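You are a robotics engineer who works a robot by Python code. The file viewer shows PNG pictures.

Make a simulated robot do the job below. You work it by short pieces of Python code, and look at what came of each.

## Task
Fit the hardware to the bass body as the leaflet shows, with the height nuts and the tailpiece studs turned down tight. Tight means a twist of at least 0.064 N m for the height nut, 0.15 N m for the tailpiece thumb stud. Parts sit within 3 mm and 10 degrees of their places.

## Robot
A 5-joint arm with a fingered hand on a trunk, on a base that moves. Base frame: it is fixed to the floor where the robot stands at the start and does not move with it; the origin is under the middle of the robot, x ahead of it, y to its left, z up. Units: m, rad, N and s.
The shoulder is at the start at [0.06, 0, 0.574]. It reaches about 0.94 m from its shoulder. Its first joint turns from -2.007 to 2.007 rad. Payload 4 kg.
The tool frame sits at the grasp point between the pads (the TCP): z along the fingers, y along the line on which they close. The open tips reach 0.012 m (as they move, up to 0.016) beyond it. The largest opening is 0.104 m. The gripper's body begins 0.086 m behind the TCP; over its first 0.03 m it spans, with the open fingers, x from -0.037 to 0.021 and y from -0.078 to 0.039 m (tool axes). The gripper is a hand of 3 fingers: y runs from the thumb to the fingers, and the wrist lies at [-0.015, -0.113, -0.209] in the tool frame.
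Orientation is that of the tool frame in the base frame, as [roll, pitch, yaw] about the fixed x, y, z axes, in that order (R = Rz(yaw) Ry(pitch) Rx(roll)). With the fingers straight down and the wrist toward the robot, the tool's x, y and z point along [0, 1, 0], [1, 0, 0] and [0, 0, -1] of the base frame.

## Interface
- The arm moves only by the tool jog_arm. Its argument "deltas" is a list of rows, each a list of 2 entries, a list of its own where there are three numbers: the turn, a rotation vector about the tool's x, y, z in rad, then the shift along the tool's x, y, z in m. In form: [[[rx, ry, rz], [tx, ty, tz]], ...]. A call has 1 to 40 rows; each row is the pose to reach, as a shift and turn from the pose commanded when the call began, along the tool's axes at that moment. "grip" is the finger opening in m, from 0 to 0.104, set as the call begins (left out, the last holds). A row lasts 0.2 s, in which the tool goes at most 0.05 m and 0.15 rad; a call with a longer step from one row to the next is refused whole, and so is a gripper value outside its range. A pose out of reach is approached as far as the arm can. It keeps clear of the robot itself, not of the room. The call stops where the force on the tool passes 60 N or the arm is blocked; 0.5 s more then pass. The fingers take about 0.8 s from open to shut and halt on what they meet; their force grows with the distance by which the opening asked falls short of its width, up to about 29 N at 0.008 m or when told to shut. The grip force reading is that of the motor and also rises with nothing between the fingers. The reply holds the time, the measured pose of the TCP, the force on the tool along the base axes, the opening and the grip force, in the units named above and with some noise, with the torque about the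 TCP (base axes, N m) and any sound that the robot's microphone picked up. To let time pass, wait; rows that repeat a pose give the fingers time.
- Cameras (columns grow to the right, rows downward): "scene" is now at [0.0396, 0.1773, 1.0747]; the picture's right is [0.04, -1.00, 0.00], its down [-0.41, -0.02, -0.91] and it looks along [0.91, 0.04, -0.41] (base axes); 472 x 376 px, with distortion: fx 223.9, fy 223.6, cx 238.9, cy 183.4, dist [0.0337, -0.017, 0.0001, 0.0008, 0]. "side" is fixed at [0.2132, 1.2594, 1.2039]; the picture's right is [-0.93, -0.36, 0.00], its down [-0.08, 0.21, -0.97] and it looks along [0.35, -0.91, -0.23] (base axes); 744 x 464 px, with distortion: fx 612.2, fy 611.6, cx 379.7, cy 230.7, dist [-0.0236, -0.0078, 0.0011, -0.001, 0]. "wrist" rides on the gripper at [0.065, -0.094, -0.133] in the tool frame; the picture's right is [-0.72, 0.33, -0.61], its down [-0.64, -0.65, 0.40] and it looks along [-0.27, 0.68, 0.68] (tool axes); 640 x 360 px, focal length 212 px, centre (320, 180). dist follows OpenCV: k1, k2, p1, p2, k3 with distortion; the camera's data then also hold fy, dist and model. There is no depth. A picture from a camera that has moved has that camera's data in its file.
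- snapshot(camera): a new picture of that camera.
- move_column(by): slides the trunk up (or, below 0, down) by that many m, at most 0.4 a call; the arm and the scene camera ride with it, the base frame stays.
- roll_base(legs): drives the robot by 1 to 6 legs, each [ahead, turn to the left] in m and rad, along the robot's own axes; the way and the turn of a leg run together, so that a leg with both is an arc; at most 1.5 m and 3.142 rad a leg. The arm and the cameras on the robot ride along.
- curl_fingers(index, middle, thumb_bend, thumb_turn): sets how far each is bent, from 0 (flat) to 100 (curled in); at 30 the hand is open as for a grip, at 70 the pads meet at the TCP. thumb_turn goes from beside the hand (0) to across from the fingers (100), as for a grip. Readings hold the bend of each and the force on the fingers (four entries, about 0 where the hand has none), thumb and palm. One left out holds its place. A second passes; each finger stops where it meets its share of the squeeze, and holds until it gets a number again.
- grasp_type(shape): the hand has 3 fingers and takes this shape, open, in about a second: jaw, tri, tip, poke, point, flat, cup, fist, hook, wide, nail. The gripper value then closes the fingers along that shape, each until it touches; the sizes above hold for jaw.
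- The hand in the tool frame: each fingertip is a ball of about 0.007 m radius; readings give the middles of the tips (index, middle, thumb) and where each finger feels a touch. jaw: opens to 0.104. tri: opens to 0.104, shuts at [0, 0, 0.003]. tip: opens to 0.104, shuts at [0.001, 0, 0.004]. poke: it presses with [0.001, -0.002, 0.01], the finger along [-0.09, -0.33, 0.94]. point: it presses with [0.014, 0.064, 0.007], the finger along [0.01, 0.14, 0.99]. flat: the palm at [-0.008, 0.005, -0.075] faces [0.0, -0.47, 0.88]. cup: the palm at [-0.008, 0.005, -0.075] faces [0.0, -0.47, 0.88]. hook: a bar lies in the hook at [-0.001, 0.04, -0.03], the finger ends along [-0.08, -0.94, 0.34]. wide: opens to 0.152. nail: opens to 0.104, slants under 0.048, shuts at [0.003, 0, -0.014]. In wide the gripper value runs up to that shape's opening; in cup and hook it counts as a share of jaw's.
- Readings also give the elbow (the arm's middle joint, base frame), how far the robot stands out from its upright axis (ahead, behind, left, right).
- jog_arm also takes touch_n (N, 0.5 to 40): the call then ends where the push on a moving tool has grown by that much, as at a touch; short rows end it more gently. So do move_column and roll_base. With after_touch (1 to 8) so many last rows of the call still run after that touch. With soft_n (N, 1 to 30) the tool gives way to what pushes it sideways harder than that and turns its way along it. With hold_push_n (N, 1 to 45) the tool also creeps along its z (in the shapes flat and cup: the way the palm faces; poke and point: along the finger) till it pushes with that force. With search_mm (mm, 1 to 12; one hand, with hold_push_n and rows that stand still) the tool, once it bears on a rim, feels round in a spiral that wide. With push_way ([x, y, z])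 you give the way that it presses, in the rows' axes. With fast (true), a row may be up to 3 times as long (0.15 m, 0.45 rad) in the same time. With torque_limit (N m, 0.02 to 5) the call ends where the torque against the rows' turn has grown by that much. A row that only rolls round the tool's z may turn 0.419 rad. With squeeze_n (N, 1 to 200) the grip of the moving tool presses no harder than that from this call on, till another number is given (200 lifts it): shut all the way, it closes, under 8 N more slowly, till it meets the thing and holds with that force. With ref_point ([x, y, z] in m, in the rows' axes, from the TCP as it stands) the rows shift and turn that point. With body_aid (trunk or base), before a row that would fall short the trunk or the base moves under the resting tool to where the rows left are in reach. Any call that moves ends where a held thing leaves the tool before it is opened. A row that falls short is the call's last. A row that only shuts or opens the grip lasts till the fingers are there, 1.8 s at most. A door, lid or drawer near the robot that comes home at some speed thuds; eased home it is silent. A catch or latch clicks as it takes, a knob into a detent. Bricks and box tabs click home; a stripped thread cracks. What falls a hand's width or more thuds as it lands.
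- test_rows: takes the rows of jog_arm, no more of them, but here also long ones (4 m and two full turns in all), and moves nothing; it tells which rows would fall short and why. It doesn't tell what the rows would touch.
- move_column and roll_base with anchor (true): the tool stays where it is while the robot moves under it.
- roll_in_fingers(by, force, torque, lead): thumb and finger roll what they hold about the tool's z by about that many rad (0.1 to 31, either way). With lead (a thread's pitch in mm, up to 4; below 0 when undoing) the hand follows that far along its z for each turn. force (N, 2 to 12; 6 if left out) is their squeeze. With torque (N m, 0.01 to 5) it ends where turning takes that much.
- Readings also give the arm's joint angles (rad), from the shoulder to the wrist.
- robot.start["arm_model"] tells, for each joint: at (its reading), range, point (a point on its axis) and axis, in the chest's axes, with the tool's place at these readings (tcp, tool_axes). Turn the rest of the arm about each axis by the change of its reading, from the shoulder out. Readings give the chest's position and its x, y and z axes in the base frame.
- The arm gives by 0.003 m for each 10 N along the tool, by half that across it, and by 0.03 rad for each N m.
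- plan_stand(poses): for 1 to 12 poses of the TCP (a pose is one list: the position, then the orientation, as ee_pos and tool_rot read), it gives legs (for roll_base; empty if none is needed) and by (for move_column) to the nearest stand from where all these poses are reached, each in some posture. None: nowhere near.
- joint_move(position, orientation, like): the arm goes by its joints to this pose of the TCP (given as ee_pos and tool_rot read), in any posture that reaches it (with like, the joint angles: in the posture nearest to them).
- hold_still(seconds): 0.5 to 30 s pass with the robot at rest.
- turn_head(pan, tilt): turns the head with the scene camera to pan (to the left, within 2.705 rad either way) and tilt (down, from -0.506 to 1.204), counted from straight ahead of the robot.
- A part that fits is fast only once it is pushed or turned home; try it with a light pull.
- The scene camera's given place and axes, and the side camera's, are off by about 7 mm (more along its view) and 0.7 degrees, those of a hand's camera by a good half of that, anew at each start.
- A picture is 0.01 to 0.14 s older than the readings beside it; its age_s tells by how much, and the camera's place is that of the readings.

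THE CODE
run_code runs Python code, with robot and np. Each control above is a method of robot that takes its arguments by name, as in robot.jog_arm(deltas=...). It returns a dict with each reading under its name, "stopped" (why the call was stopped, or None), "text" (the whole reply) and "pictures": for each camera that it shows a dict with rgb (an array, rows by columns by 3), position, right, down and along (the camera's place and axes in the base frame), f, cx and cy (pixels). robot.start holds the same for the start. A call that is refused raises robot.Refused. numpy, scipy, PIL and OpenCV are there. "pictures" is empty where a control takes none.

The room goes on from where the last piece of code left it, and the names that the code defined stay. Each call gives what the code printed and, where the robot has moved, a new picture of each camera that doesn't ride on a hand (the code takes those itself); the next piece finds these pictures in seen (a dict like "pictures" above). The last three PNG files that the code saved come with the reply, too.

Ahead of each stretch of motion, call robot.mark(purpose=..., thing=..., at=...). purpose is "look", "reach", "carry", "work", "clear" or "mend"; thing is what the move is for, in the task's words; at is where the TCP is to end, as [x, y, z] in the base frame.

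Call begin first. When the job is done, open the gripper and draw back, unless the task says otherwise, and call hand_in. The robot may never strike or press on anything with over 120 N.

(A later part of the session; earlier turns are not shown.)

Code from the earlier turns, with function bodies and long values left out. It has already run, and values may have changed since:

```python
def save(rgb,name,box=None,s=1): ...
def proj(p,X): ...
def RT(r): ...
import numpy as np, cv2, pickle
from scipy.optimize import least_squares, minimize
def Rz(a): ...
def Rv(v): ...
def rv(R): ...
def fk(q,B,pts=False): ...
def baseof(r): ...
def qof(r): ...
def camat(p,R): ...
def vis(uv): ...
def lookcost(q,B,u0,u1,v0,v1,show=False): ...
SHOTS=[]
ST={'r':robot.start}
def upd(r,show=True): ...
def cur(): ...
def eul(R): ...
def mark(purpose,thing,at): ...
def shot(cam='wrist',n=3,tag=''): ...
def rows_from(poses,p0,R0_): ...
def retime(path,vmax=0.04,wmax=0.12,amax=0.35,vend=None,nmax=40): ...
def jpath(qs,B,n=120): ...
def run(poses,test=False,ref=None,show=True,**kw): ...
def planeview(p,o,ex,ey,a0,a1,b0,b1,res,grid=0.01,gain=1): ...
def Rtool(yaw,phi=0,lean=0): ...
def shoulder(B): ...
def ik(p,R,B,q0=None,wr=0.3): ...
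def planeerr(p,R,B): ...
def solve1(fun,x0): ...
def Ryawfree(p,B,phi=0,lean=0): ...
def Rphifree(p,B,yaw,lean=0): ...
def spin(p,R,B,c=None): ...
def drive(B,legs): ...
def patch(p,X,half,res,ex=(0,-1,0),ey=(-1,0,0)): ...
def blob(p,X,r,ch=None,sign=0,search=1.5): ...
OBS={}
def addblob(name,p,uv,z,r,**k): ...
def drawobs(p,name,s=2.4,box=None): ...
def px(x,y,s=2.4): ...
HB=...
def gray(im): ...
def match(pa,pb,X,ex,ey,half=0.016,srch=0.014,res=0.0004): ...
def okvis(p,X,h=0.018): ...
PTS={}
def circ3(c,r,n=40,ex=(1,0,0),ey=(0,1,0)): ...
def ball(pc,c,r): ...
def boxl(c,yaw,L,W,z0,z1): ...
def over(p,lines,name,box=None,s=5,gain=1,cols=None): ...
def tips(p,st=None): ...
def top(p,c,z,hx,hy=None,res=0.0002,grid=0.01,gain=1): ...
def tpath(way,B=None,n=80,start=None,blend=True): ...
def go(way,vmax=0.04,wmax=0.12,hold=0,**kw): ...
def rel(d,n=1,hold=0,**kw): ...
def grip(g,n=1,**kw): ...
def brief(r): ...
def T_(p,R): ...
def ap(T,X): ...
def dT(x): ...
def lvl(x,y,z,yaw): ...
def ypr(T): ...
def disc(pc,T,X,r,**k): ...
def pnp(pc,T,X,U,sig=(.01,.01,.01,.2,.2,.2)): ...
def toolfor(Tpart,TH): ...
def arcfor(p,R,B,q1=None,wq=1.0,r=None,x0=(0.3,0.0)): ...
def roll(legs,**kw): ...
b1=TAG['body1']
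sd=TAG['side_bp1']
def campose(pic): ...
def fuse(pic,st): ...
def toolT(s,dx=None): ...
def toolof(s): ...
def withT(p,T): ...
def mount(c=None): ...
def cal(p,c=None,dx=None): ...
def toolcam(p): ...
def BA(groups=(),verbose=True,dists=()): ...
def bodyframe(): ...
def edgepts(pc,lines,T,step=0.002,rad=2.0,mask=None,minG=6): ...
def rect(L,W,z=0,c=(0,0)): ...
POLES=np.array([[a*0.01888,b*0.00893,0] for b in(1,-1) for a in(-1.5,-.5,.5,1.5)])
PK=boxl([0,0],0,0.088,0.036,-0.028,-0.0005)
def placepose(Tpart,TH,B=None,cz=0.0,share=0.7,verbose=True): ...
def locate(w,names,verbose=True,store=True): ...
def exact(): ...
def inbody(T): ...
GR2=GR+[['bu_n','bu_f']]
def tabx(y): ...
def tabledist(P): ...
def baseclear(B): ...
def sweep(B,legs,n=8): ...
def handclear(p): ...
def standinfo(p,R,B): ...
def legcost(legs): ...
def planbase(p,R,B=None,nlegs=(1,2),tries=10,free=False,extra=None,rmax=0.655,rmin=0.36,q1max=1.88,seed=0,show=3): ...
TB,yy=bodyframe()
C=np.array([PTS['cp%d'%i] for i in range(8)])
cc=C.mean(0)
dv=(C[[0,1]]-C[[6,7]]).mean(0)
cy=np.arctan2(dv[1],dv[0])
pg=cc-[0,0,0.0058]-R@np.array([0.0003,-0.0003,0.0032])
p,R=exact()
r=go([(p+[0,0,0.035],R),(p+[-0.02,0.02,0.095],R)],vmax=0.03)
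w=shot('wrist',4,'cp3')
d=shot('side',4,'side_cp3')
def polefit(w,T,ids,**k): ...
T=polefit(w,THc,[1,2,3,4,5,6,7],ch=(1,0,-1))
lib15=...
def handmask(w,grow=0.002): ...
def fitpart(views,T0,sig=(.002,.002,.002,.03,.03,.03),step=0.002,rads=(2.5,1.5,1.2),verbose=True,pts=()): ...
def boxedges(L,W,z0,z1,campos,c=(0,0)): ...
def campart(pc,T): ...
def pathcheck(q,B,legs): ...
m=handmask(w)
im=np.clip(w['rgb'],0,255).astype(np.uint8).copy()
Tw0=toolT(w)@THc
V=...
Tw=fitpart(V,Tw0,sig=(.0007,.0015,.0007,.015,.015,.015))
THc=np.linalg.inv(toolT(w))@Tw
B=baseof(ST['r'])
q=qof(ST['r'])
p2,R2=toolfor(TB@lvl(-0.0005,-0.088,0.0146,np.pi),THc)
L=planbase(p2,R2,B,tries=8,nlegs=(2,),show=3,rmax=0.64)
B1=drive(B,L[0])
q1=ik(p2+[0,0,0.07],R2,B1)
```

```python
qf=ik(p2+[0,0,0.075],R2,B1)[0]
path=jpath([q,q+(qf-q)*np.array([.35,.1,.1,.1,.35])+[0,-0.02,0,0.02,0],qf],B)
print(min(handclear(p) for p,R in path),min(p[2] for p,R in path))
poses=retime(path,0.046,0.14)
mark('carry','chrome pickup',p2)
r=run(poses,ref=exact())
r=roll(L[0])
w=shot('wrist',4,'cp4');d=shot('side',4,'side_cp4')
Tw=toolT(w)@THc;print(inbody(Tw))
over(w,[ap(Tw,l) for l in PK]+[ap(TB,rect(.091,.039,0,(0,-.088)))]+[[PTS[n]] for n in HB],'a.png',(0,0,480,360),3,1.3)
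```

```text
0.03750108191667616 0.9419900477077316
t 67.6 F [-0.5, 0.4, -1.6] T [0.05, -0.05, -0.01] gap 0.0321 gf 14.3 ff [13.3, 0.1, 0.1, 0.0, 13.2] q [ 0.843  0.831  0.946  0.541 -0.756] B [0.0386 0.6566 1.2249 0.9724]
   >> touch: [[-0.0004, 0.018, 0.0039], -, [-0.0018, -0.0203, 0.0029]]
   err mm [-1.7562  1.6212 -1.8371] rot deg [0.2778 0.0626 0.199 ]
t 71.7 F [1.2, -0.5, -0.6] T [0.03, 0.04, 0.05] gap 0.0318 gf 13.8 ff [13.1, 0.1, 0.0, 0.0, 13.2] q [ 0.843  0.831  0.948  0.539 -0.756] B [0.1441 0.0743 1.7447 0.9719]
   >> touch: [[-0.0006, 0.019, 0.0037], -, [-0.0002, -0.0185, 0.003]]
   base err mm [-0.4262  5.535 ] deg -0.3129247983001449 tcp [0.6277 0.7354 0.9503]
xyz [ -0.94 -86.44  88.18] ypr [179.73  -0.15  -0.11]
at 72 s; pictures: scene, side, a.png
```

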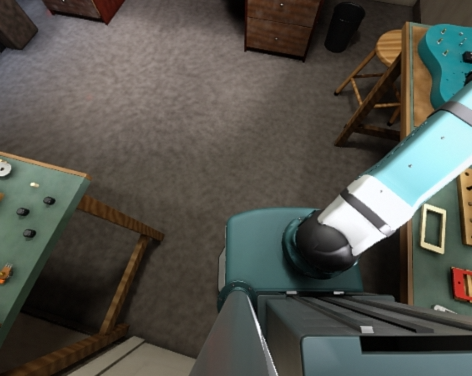

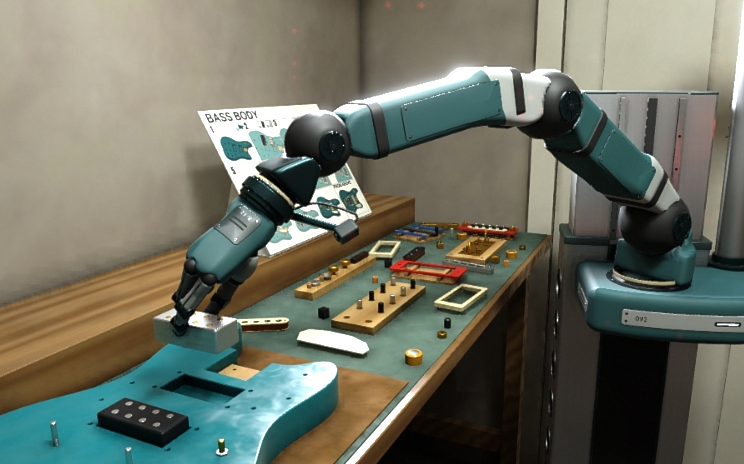

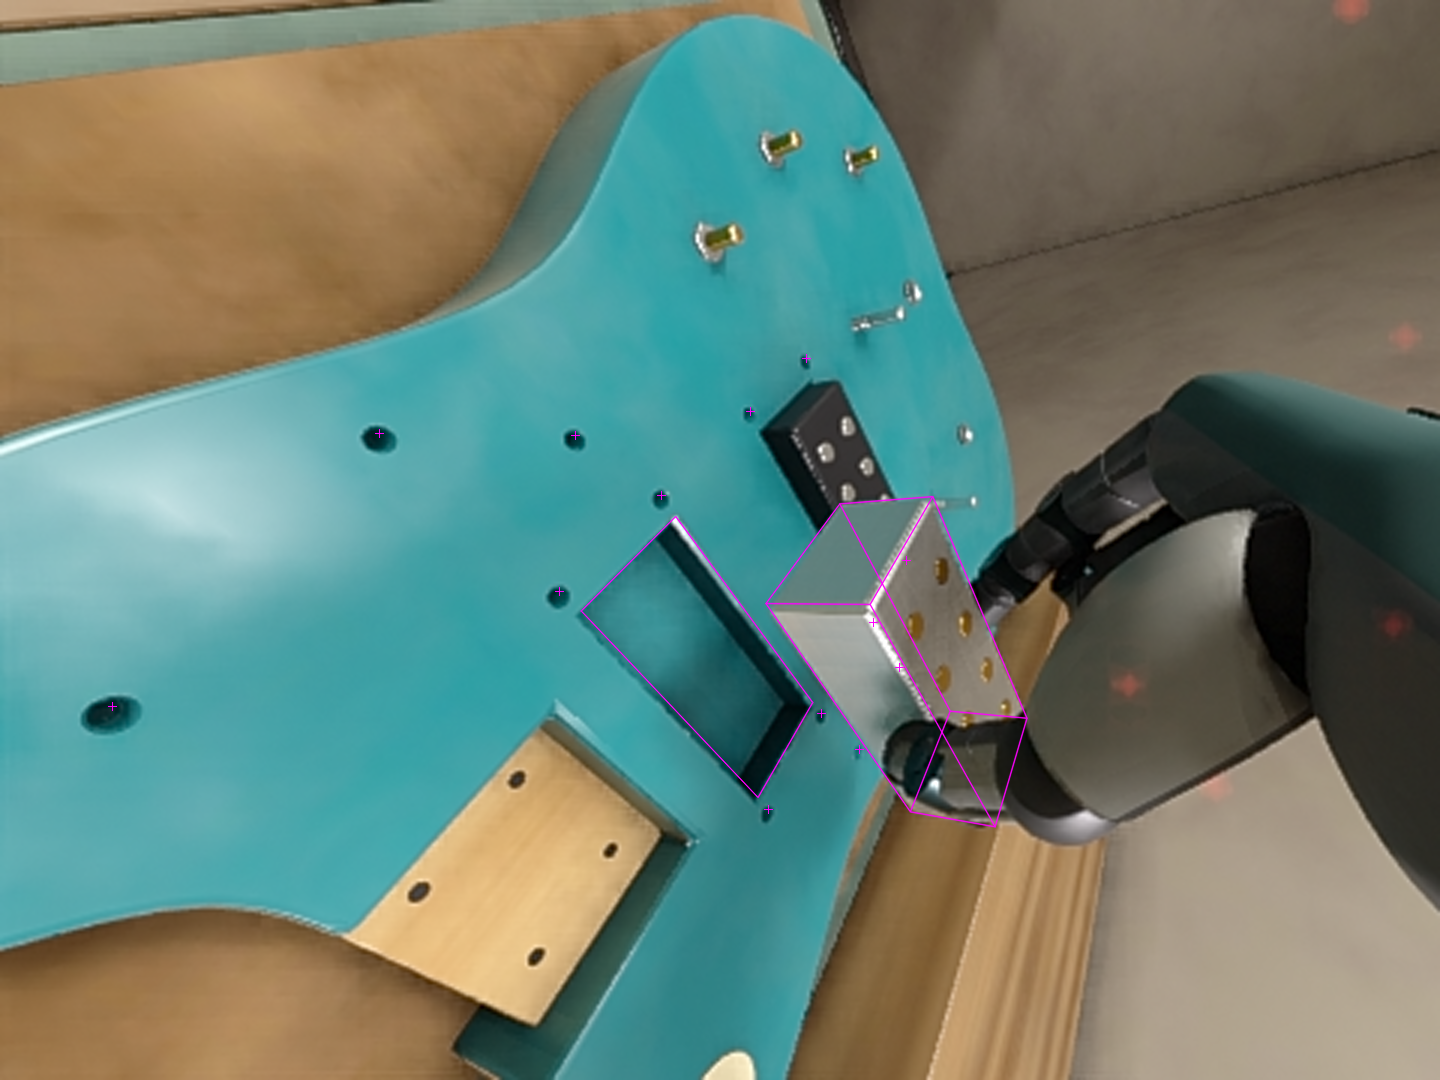

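```python
locate(w,['pg_a','pg_b','pg_c','rn_nl','rn_nr','rn_fl','rn_fr','rb_nl','rb_nr'])
BA(GR2);TB,yy=bodyframe();Ti=np.linalg.inv(TB);print(TB[:3,3],yy);ST['fix']=(ST['r']['t'],toolof(w))
def pickupfit(w,d,TH0,sig=(.001,.001,.001,.015,.015,.015)):
    Tw0=toolT(w)@TH0;m=handmask(w)
    V=[(cal(p),[l for l,inner in boxedges(.088,.036,-.028,-.0007,campart(cal(p),Tw0)) if not inner],mm,1) for p,mm in((w,m),(d,None))]
    Tw=fitpart(V,Tw0,sig=sig);return np.linalg.inv(toolT(w))@Tw,Tw
THc,Tw=pickupfit(w,d,THc);print(inbody(Tw))
p,R=placepose(TB@lvl(-0.0006,-0.088,0.028+0.005,np.pi),THc,cz=-0.028)
mark('carry','chrome pickup',p-[0,0,0.018])
r=go([(p+[0,0,0.015],R),(p,R)],vmax=0.016)
w=shot('wrist',4,'cp5');d=shot('side',4,'side_cp5')
locate(w,['pg_a','pg_b','rn_nl','rn_nr','rb_nl','rb_nr'])
THc,Tw=pickupfit(w,d,THc);print(inbody(Tw),inbody(Tw@lvl(0,0,-.028,0)))
PKT=ap(TB,rect(.091,.039,0,(-.0008,-.088)))
over(d,[ap(Tw,l) for l in PK]+[PKT],'a.png',(140,325,270,420),8,1.3)
over(w,[ap(Tw,l) for l in PK]+[PKT],'b.png',(215,140,370,300),6,1.3)
```

```text
pg_a [ 0.4 -1.3] 65
     pg_b [ 0.5 -1.2] 79
     pg_c [ 0.4 -0.9] 71
     rn_nl [ 0.4 -1.1] 56
     rn_nr [ 0.5 -1.2] 58
     rn_fl [ 0.3 -1.5] 33
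     rn_fr [ 0.5 -1.6] 37
     rb_nl [ 0.6 -1.9] 42
     rb_nr [-0.  -1.4] 42
   located 9 dx [ 0.38  0.96 -0.71] res 0.53
wrist [-2.7755  1.1746  5.4331] [ 0.0405 -0.3994  0.1019] +- [0.3574 0.313  0.58  ] [0.0553 0.0561 0.0395]
side [2.5085 0.0855 3.5937] [-0.2905  0.1112  0.379 ] +- [1.0005 0.8066 1.1963] [0.036  0.0436 0.0456]
{7: (29, 0.07), 10: (17, 0.07), 11: (21, 0.1), 12: (4, 0.05), 14: (4, 0.03), 27: (8, 0.05), 9: (14, 0.13), 19: (14, 0.08), 20: (17, 0.06), 21: (5, 0.07), 23: (4, 0.19), 25: (17, 0.11), 32: (9, 0.12), 4: (22, 0.03), 1: (33, 0.07), 3: (21, 0.04), 26: (8, 0.03), 'tips': (2, 0.6)}
dx mm {7: [0.1, -0.2, -0.0], 10: [0.0, 0.4, 0.0], 12: [-0.1, 0.1, 0.1], 14: [0.3, 0.1, -0.1], 27: [0.1, -0.1, 0.1], 9: [-0.4, -0.1, -0.4], 19: [0.3, -0.3, 0.8], 21: [-0.4, 0.7, 0.1], 23: [-0.1, -0.3, -0.3], 25: [0.1, -0.0, 0.1], 32: [0.2, 0.3, -0.3], 4: [-0.4, -0.2, 0.0], 3: [0.2, 0.1, -0.2]}
[0.6373 0.8191 0.8647] [-5.1149 -5.1888]
   fit n [84, 137] med px 0.12 moved [-1.1  -1.32 -0.57] [0.6  0.04 0.87] +- [0.09 0.1  0.06] [0.29 0.11 0.16]
xyz [ -0.77 -84.68  88.06] ypr [-179.38   -0.12    0.47]
   tilt 0.17 yaw 0.07 deg left
t 73.4 F [-0.8, 0.2, -2.2] T [0.01, 0.03, -0.04] gap 0.0318 gf 13.8 ff [12.6, 0.0, 0.0, 0.0, 12.6] q [ 0.846  0.857  1.061  0.396 -0.747] B [0.1457 0.0732 1.7447 0.9707]
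   >> touch: [[0.0002, 0.0193, 0.0044], -, [0.0013, -0.0194, 0.0037]]
   at [0.6278 0.732  0.8942] err mm [ 0.4511 -0.3074 -1.1702] deg [-0.1844  0.1852  0.0466]
     pg_a [ 0.3 -1.3] 56
     pg_b [ 0.4 -1.1] 71
     rn_nl [-0.1 -1. ] 40
     rn_nr [ 0.2 -1.1] 52
     rb_nl [-0.2 -1.5] 28
     rb_nr [-0.3 -1.1] 35
   located 6 dx [ 0.23  0.62 -0.64] res 0.45
   fit n [82, 136] med px 0.13 moved [ 0.13  0.13 -0.85] [-1.91 -0.9  -1.35] +- [0.09 0.11 0.06] [0.32 0.12 0.16]
xyz [ -0.69 -87.82  31.44] ypr [178.73  -1.23  -1.8 ] xyz [ -1.27 -86.93   3.46] ypr [178.73  -1.23  -1.8 ]
at 73 s; pictures: scene, side, a.png, b.png
```

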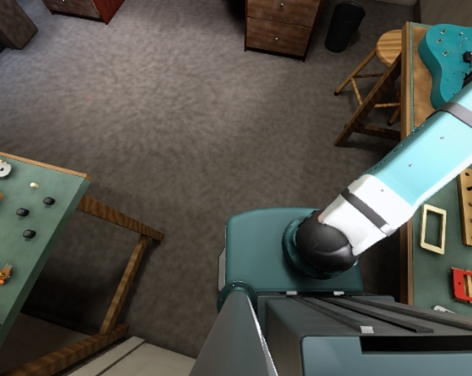

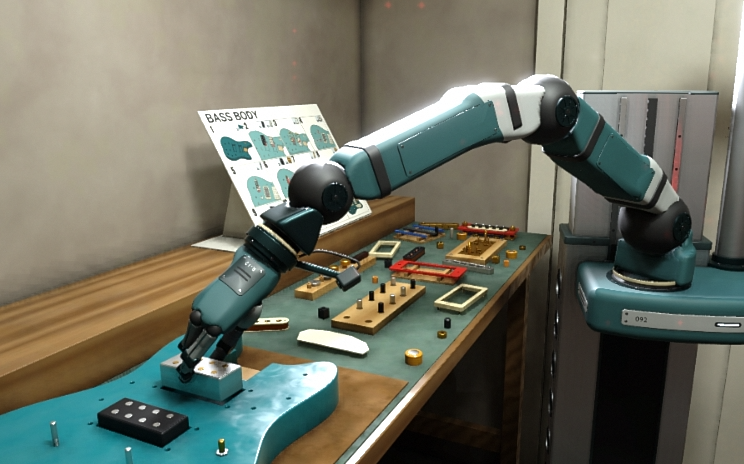

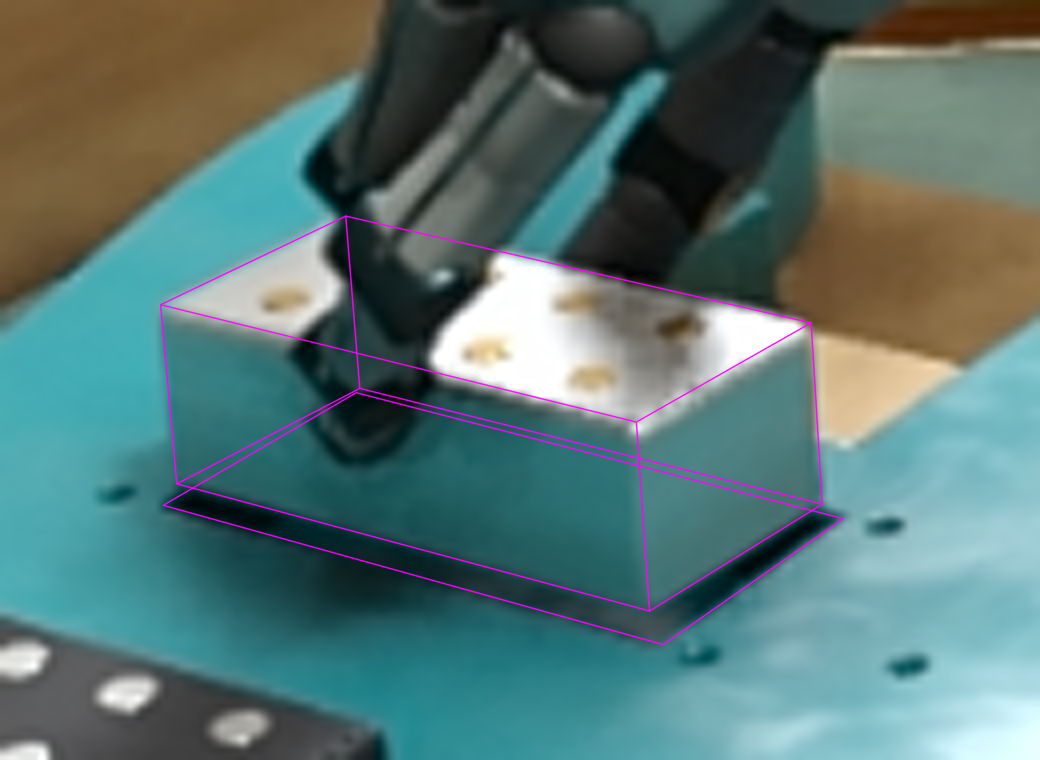

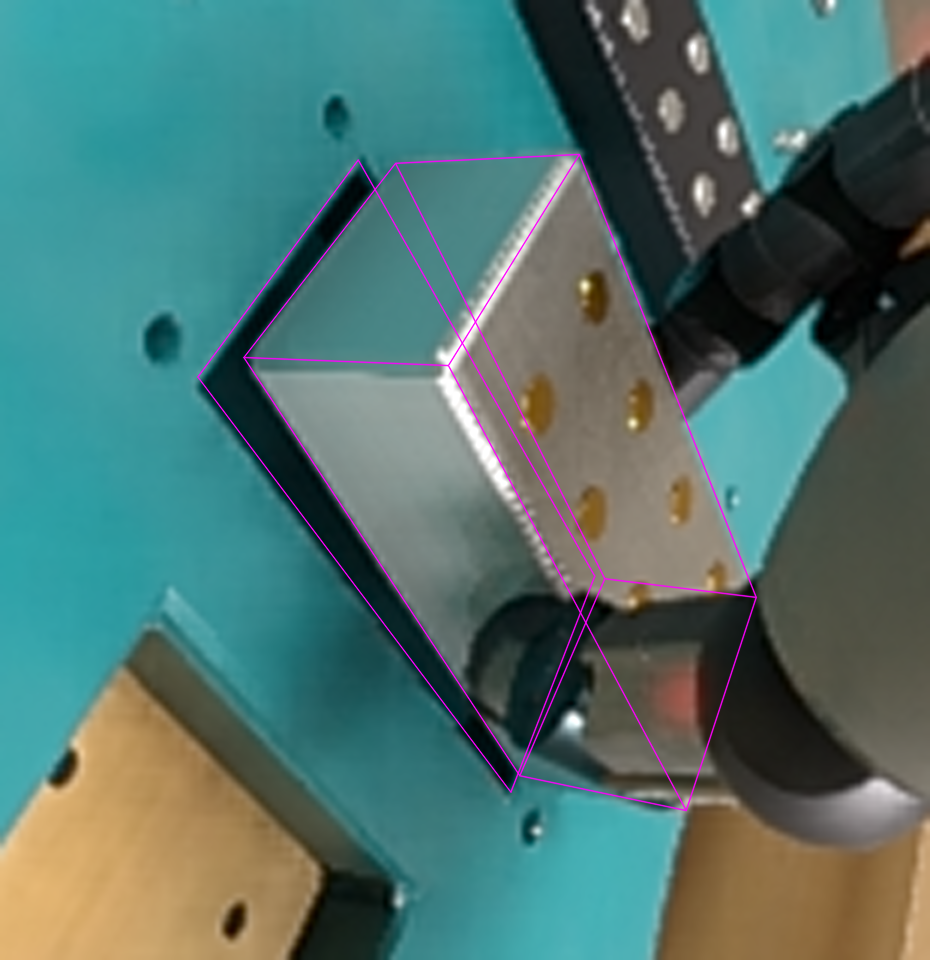

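```python
TAG={s['tag']:s for s in SHOTS}
TH0=np.linalg.inv(toolT(TAG['cp2']))@lvl(*cc,cy)
Tw0=toolT(w)@TH0;print(inbody(Tw0))
Tw=Tw0
for it in range(2):
    pts=[]
    for p,idl in((w,[2,3,5,6,7]),(d,[2,3,4,6,7])):
        U=[];X=[]
        for i in idl:
            u,Y,s=disc(cal(p),Tw,POLES[i],0.0033,sign=1,ch=(1,0,-1),search=1);U.append(u);X.append(POLES[i])
            if it: print(p['cam'],i,((Y-POLES[i])*1e3).round(2),round(s))
        pts.append((cal(p),np.array(X),np.array(U)))
    Tw=fitpart([],Tw0,sig=(.001,.001,.001,.01,.01,.01),pts=pts,rads=(1,))
print(inbody(Tw),inbody(Tw@lvl(0,0,-.028,0)))
over(d,[ap(Tw,l) for l in PK]+[PKT],'a.png',(140,325,270,420),8,1.3)
over(w,[ap(Tw,l) for l in PK]+[PKT],'b.png',(215,140,370,300),6,1.3)
```

```text
xyz [ -1.1  -87.55  32.47] ypr [179.5   -0.25  -1.2 ]
   fit n [] med px 0.26 moved [-0.45  0.05 -1.2 ] [ 0.12 -0.02 -0.59] +- [0.15 0.14 0.12] [0.42 0.28 0.31]
wrist 2 [-0.26 -0.02  0.  ] 38
wrist 3 [ 0.03 -0.14  0.  ] 40
wrist 5 [-0.22  0.22  0.  ] 33
wrist 6 [-0.26  0.12  0.  ] 30
wrist 7 [ 0.47 -0.13  0.  ] 24
side 2 [ 0.37 -0.19  0.  ] 29
side 3 [ 1.08 -0.18  0.  ] 15
side 4 [ 0.36 -0.27  0.  ] 30
side 6 [-0.21  0.04  0.  ] 47
side 7 [-0.03 -0.    0.  ] 39
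   fit n [] med px 0.26 moved [-0.48  0.12 -1.21] [ 0.11  0.   -0.66] +- [0.14 0.13 0.12] [0.42 0.29 0.3 ]
xyz [ -0.62 -87.66  31.26] ypr [178.84  -0.26  -1.09] xyz [ -0.73 -87.12   3.27] ypr [178.84  -0.26  -1.09]
at 73 s; pictures: a.png, b.png
```

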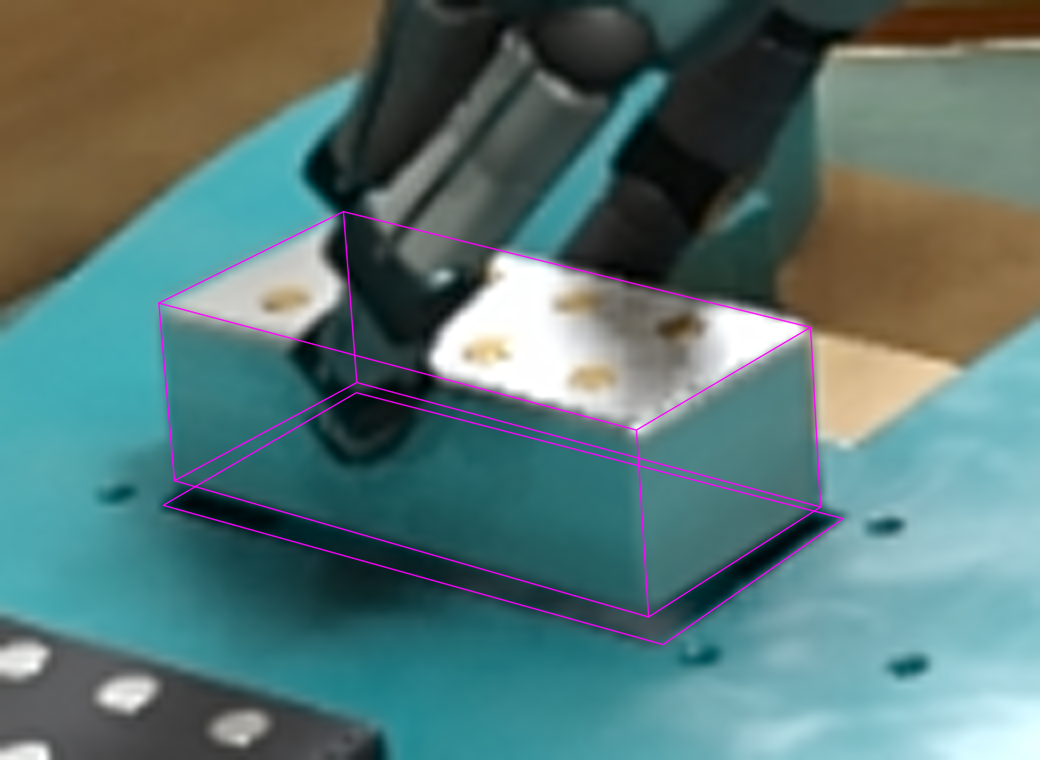

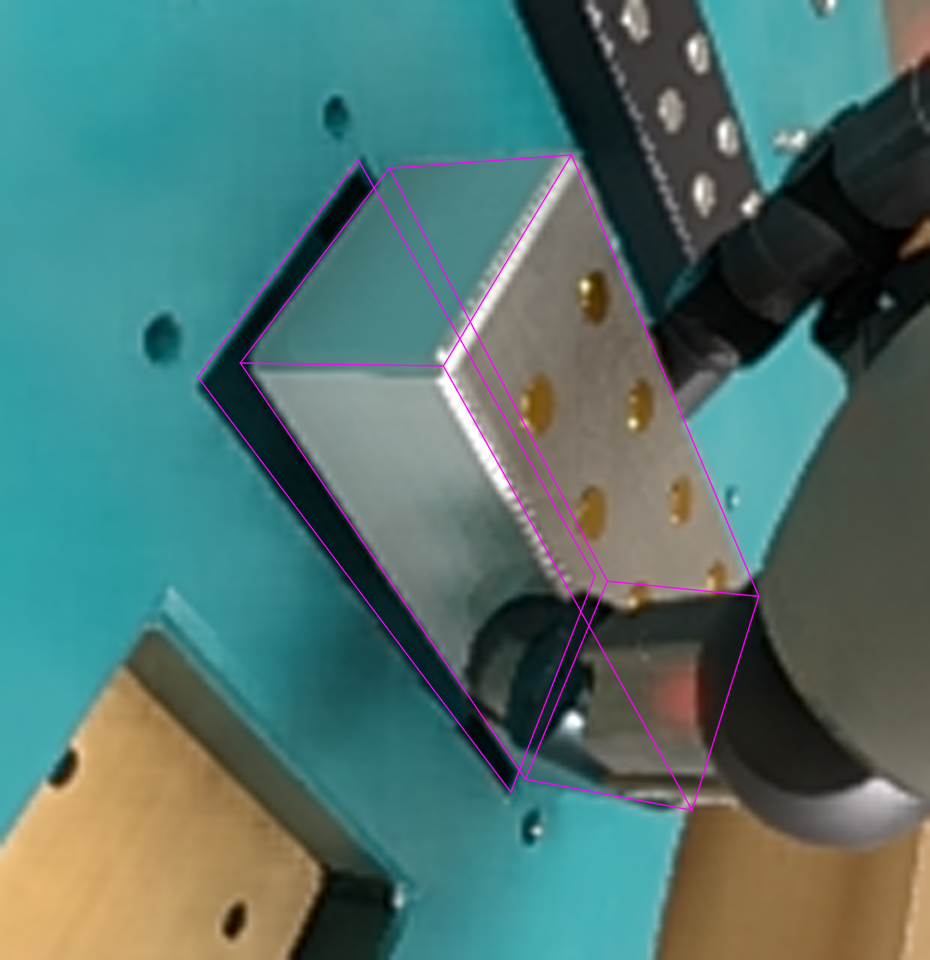

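```python
THc=np.linalg.inv(toolT(w))@Tw
p,R=placepose(TB@lvl(-0.0007,-0.088,0.028+0.001,np.pi),THc,cz=-0.028,share=0.6)
mark('carry','chrome pickup',p-[0,0,0.0144])
e=exact();poses=[(p,R),(p,R)]+[(p-[0,0,0.003*k],R) for k in range(1,7)]
r=run(poses,ref=e,touch_n=5)
w=shot('wrist',4,'cp6');d=shot('side',4,'side_cp6')
locate(w,['pg_a','pg_b','rn_nl','rn_nr','rb_nl','rb_nr'],verbose=False)
Tw=toolT(w)@THc;print(inbody(Tw))
over(d,[ap(Tw,l) for l in PK]+[PKT],'a.png',(140,325,270,420),8,1.3)
```

```text
tilt -0.14 yaw -0.10 deg left
t 75.4 F [0.9, -0.6, 1.0] T [-0.01, 0.04, -0.01] gap 0.0319 gf 14.0 ff [13.0, 0.0, 0.0, 0.0, 13.5] q [ 0.845  0.869  1.066  0.384 -0.771] B [0.1456 0.0729 1.7447 0.9706]
   >> touch: [[0.0004, 0.018, 0.0044], -, [-0.0002, -0.0204, 0.0027]] | stopped in row 8: the force on the tool changed by as much as was asked; the commanded pose now lies on the row's line, as far along as the tool got
   err mm [ 0.1294 -0.3512  9.8859] rot deg [ 0.2948 -0.3114  0.0379]
   located 6 dx [ 0.35  0.81 -0.58] res 0.28
xyz [ -0.96 -87.57  20.75] ypr [179.89   0.38  -0.22]
at 75 s; pictures: scene, side, a.png
```

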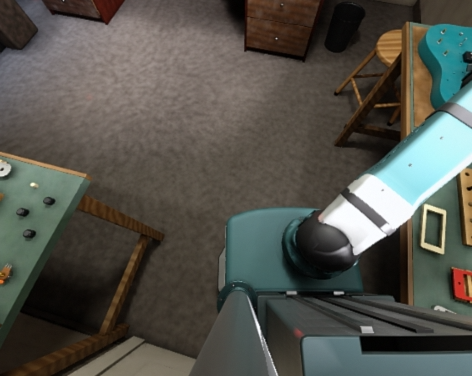

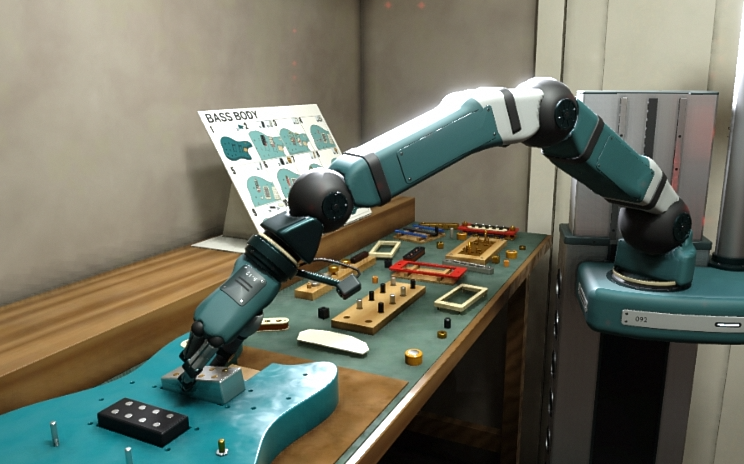

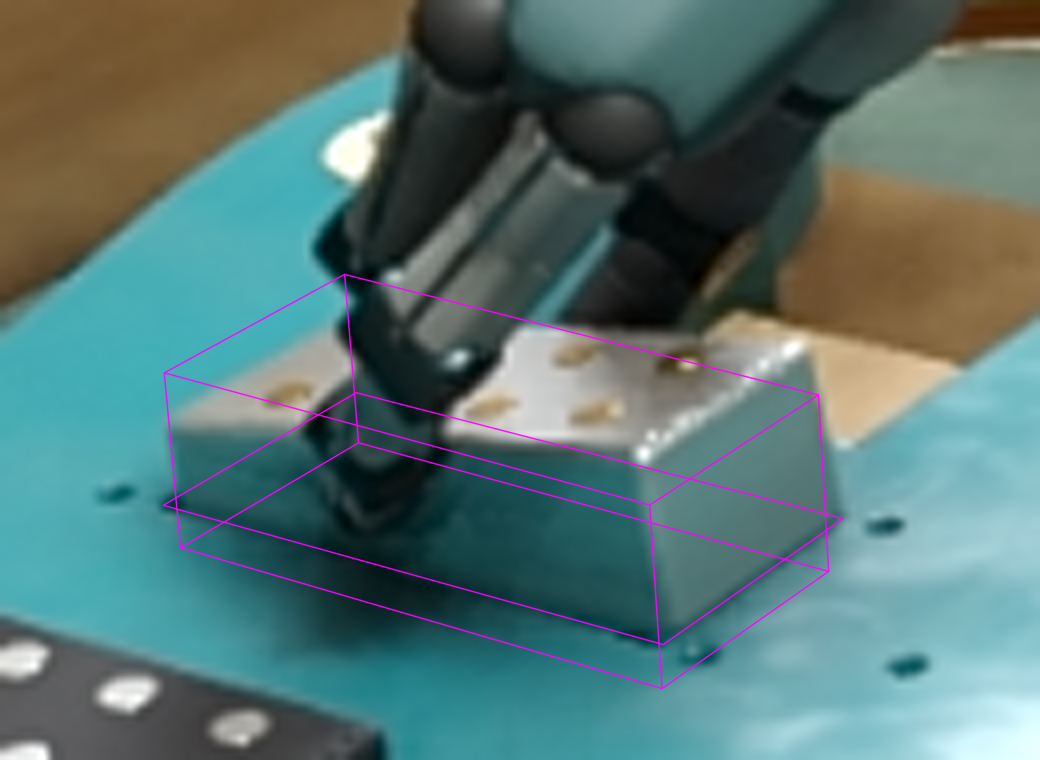

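```python
Tw0=Tw@dT(np.array([0,0,0,0,np.radians(-8.5),0]));Tw=Tw0
for it in range(3):
    pts=[]
    for p,idl in((w,[2,3,5,6,7]),(d,[2,4,6,7])):
        U=[];X=[]
        for i in idl:
            u,Y,s=disc(cal(p),Tw,POLES[i],0.0033,sign=1,ch=(1,0,-1),search=1);U.append(u);X.append(POLES[i])
        pts.append((cal(p),np.array(X),np.array(U)))
    Tw=fitpart([],Tw0,sig=(.002,.002,.002,.03,.05,.03),pts=pts,rads=(1,))
print(inbody(Tw));print(ap(Ti@Tw,rect(.088,.036,-.028))*1e3)
over(d,[ap(Tw,l) for l in PK]+[PKT],'a.png',(140,325,270,420),8,1.3)
over(w,[ap(Tw,l) for l in PK]+[PKT],'b.png',(215,140,370,300),6,1.3)
c4=TAG['cp4'];save(np.hstack([planeview(cal(p),TB[:3,3],-TB[:3,1],-TB[:3,0],0.06,0.116,-0.06,0.06,0.00012,0.005) for p in(c4,b1,sd)]),'c.png')
```

```text
fit n [] med px 0.15 moved [-1.08  0.23  0.59] [ 0.26 -0.91  0.31] +- [0.15 0.12 0.12] [0.53 0.3  0.34]
   fit n [] med px 0.17 moved [-1.02  0.17  0.64] [ 0.48 -0.99  0.28] +- [0.16 0.13 0.12] [0.61 0.35 0.33]
   fit n [] med px 0.21 moved [-1.05  0.19  0.63] [ 0.41 -1.01  0.24] +- [0.16 0.13 0.12] [0.63 0.37 0.33]
xyz [  0.17 -87.76  21.22] ypr [-179.84   -9.13    0.15]
[[  39.1103  -69.7277  -13.449 ]
 [ -47.775   -69.9732    0.5109]
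 [ -47.6582 -105.9729    0.6048]
 [  39.2272 -105.7273  -13.355 ]
 [  39.1103  -69.7277  -13.449 ]]
at 75 s; pictures: a.png, b.png, c.png
```

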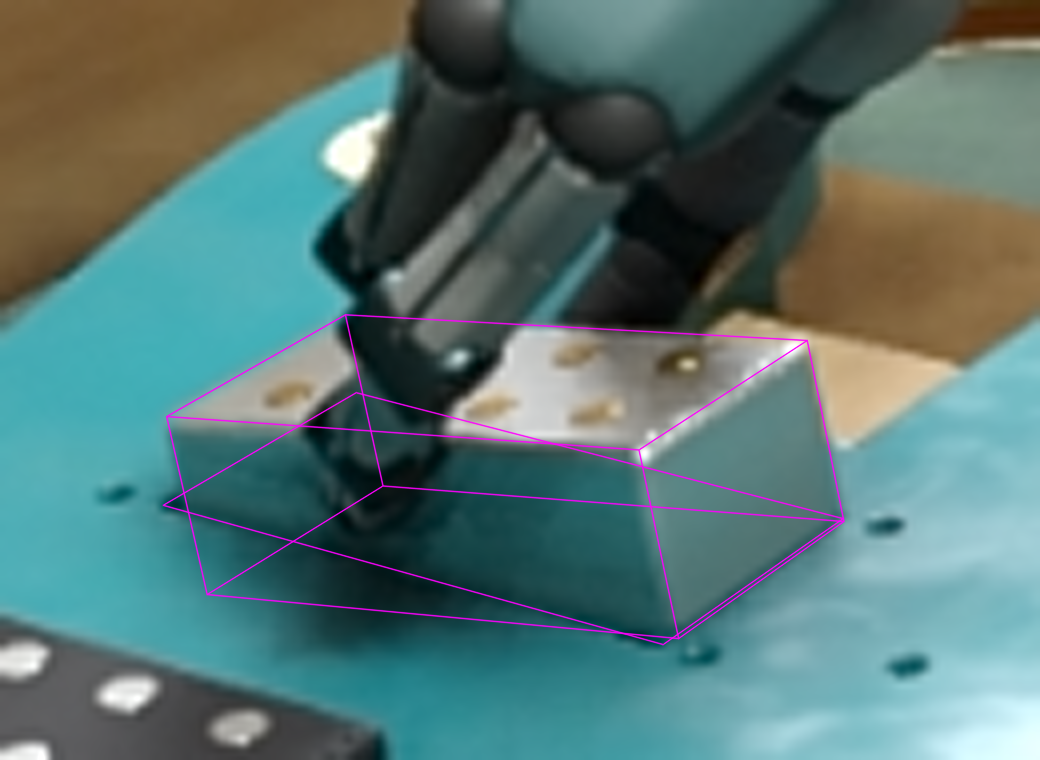

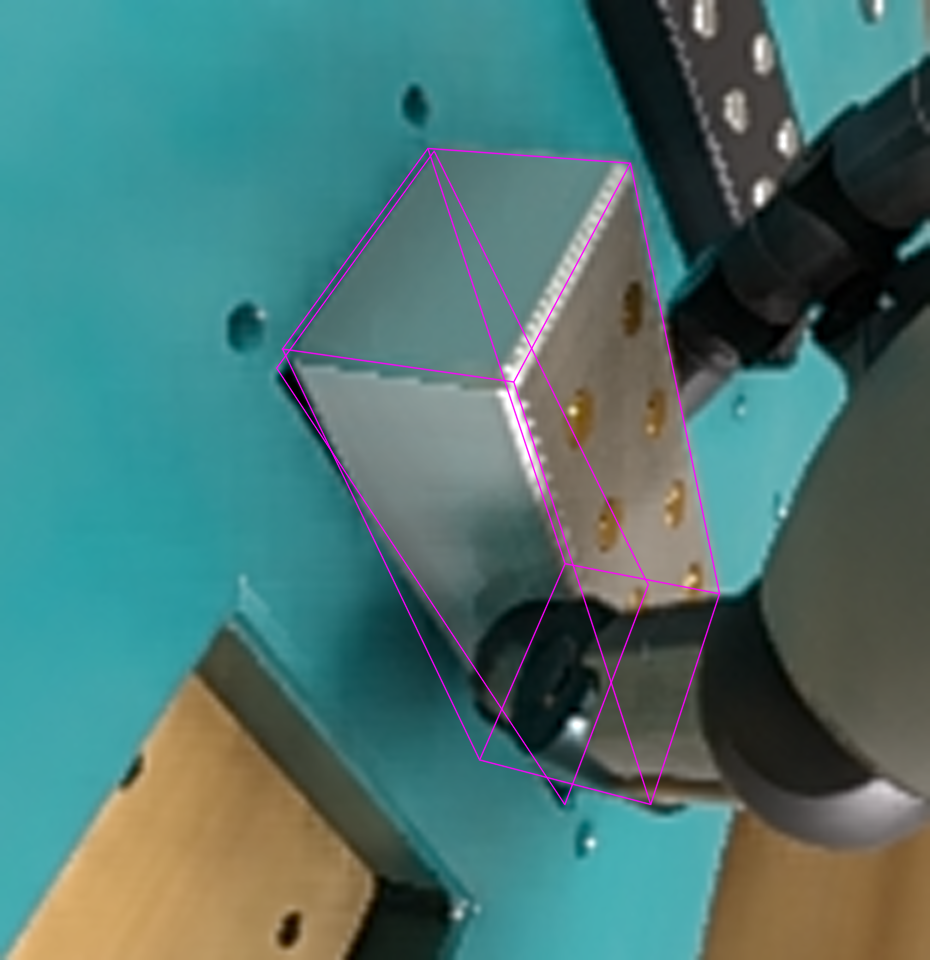

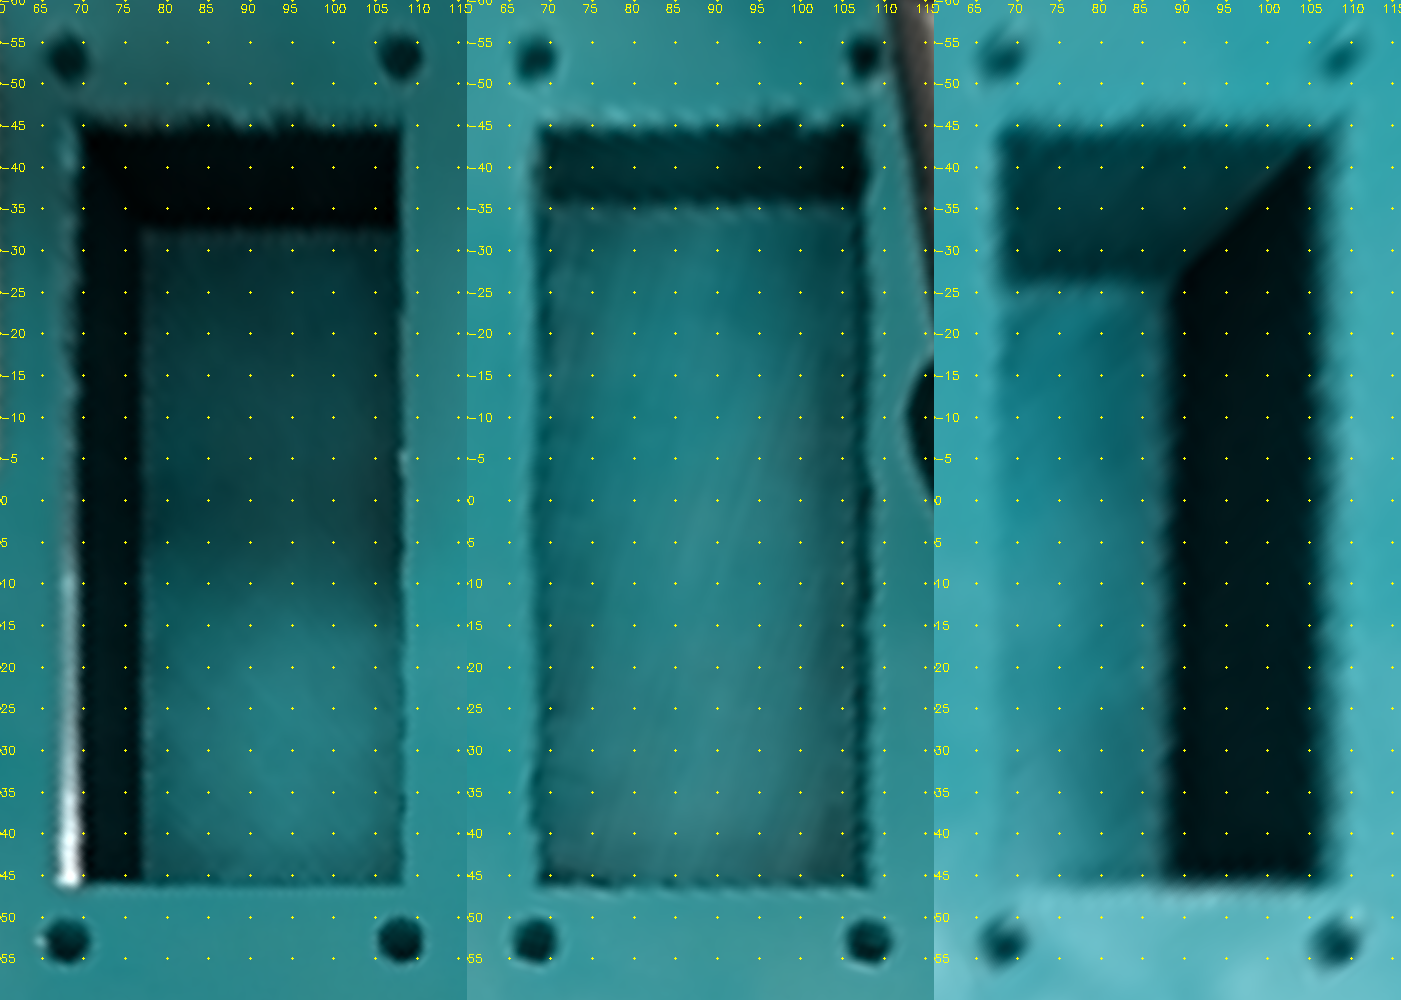

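```python
p,R=exact();ex,ey=TB[:3,0],TB[:3,1];ez=np.array([0,0,1.])
mark('mend','chrome pickup',p+ex*0.0008-ez*0.0066)
seq=[(1.2,0),(2.3,0),(3.0,-.3),(3.0,-1),(2.7,-2),(2.2,-3.2),(1.7,-4.5),(1.2,-5.8),(0.9,-7),(0.8,-8.2),(0.8,-9)]
r=run([(p+ex*a*1e-3+ez*b*1e-3-ey*0.0002,R) for a,b in seq],ref=(p,R),touch_n=9)
w=shot('wrist',4,'cp7');d=shot('side',4,'side_cp7')
locate(w,['pg_a','pg_b','rn_nl','rn_nr','rb_nl','rb_nr'],verbose=False)
Tw=toolT(w)@THc;print(inbody(Tw))
Tn=TB@lvl(0,-.088,.0146,np.pi)
over(d,[ap(Tn,l) for l in PK],'a.png',(140,325,270,420),8,1.3)
over(w,[ap(Tn,l) for l in PK],'b.png',(215,140,370,300),6,1.3)
```

```text
t 77.8 F [-0.8, 0.8, 1.9] T [0.02, -0.05, -0.06] gap 0.0319 gf 13.9 ff [14.9, 0.0, 0.0, 0.1, 16.0] q [ 0.846  0.876  1.079  0.363 -0.773] B [0.1455 0.0729 1.7448 0.9707]
   >> touch: [[0.0008, 0.0189, 0.0035], -, [-0.0009, -0.0205, 0.0039]]
   err mm [ 0.4092 -1.101   0.7403] rot deg [ 0.1505 -0.2646  0.0242]
   located 6 dx [ 0.28  0.99 -0.94] res 0.4
xyz [ -0.11 -88.21  13.41] ypr [179.83   0.59  -0.35]
at 78 s; pictures: scene, side, a.png, b.png
```

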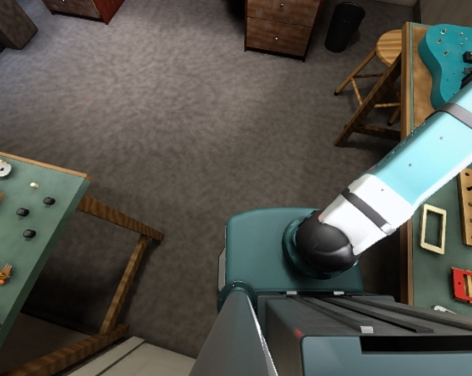

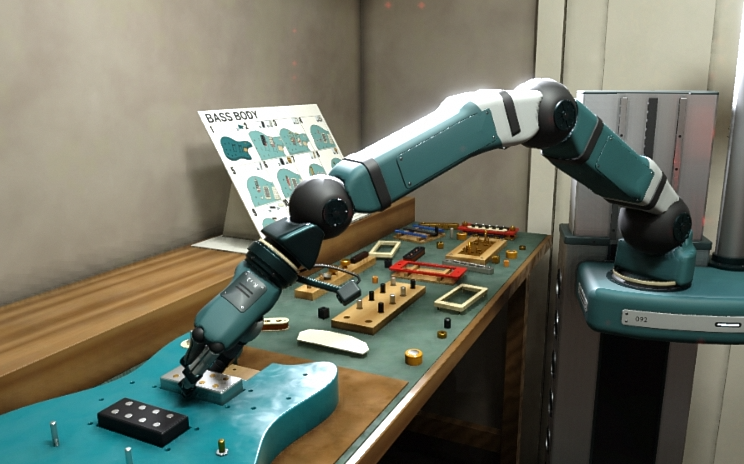

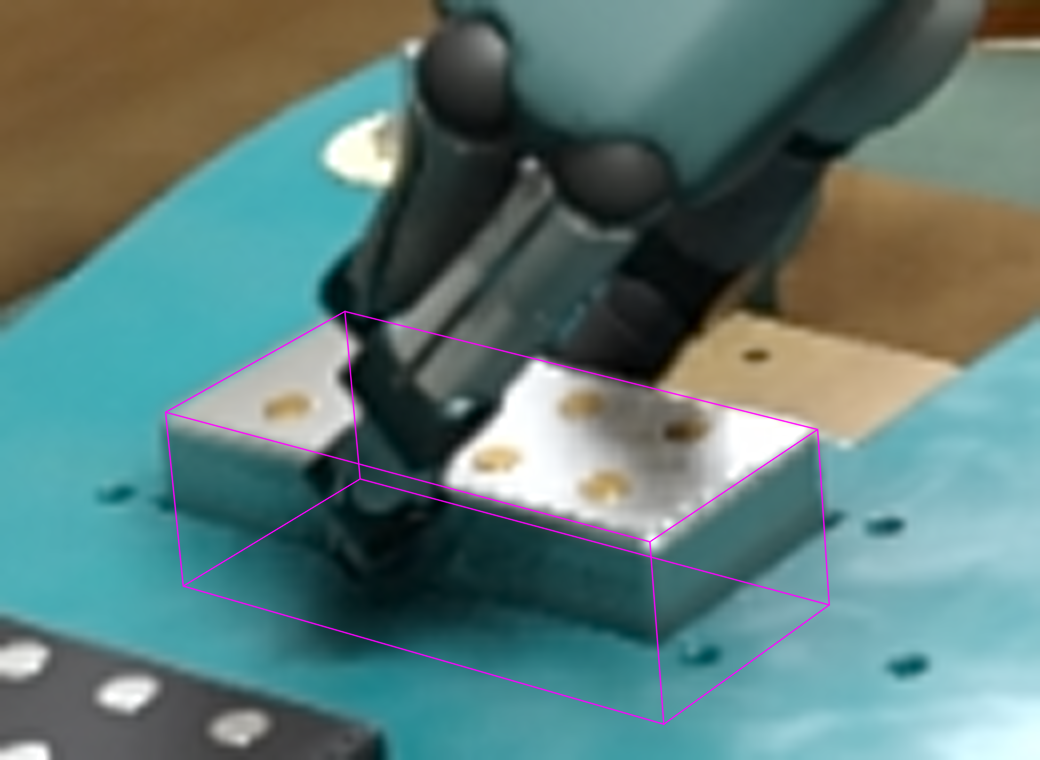

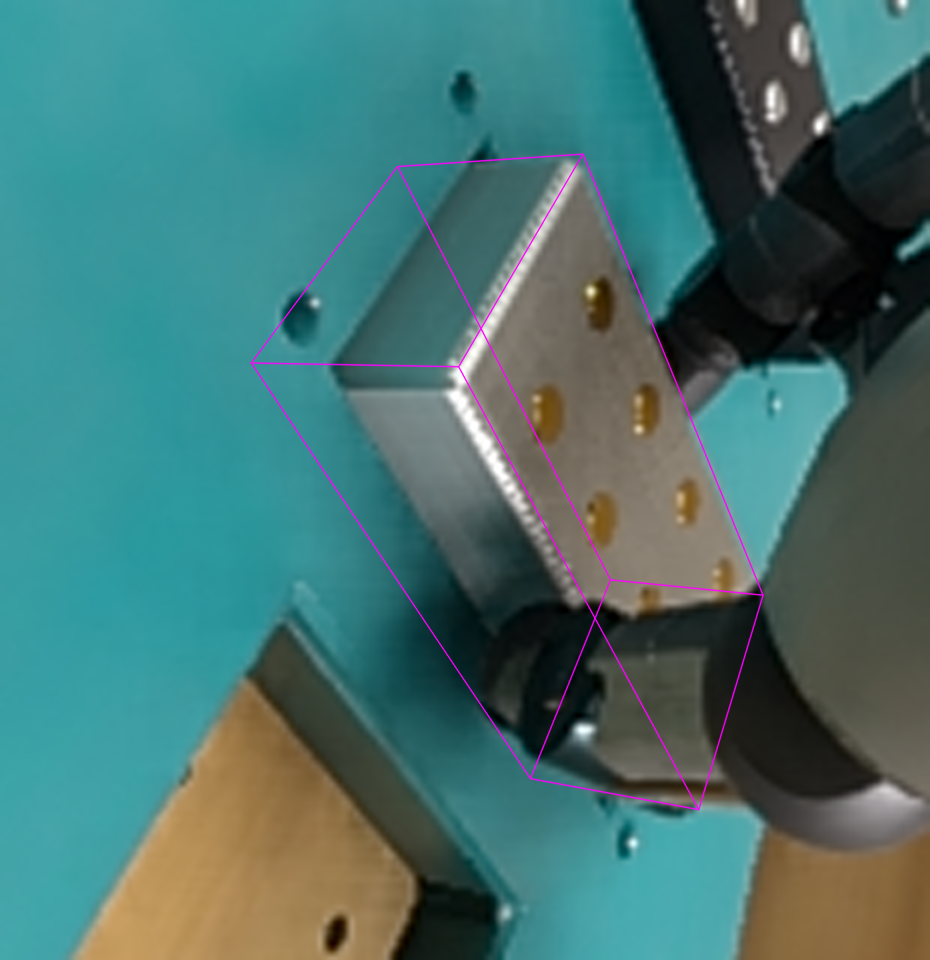

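```python
p,R=exact()
mark('clear','chrome pickup',p+[0,0,0.06])
r=grip(0.047)
r=go([(p+[0,0,0.02],R),(p+[-0.015,-0.02,0.07],R)],vmax=0.03,grip=0.047)
w=shot('wrist',4,'cp8');d=shot('side',6,'side_cp8')
locate(w,['pg_a','pg_b','pg_c','rn_nl','rn_nr','rb_nl','rb_nr'],verbose=False)
for i in range(8):
    for s_ in(w,d):
        u,Y,s=blob(cal(s_),ap(Tn,POLES[i]),0.0033,sign=1,ch=(1,0,-1),search=.8);OBS.setdefault('Q%d'%i,{})[s_['id']]=u
BA(GR2,verbose=False);TB,yy=bodyframe();Ti=np.linalg.inv(TB)
Q=np.array([ap(Ti,PTS['Q%d'%i]) for i in range(8)])*1e3;print(Q.mean(0),Q[:,2])
TAG={s['tag']:s for s in SHOTS}
save(np.hstack([top(TAG[t],[0.69,-0.02],0.832,0.06,0.08,0.0003) for t in('cp1','cp3','side_cp8')]),'a.png')
over(d,[],'b.png',(425,275,495,320),16)
over(TAG['h1'],[],'c.png',(0,310,110,360),10)
```

```text
t 79.8 F [0.4, 0.4, -0.4] T [-0.01, 0.0, -0.03] gap 0.0474 gf 0.0 ff [0.0, 0.0, 0.0, 0.0, 0.3] q [ 0.846  0.876  1.073  0.368 -0.773] B [0.1456 0.073  1.7447 0.9707]
   >> mean force: [-0.21, 0.26, 0.16]
   tips [[-0.0011, 0.0309, 0.0039], [-0.0086, -0.0032, -0.0485], [-0.0002, -0.0323, 0.0031]] ff [0.0, 0.0, 0.0, 0.0, 0.3, 0.0]
t 81.4 F [0.1, 0.1, 0.2] T [0.0, -0.03, -0.04] gap 0.0474 gf 0.0 ff [0.1, 0.0, 0.0, 0.0, 0.0] q [ 0.846  0.728  1.141  0.45  -0.773] B [0.1456 0.073  1.7447 0.9707]
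   at [0.614  0.7118 0.9452] err mm [ 1.1474 -0.2236 -1.6027] deg [-0.1188  0.0372 -0.0742]
   located 7 dx [ 0.76  1.03 -0.88] res 0.39
[  0.7127 -88.4306  14.2521] [14.4221 14.5073 14.1653 14.0586 14.2433 14.373  14.1377 14.1097]
at 81 s; pictures: scene, side, a.png, b.png, c.png
```

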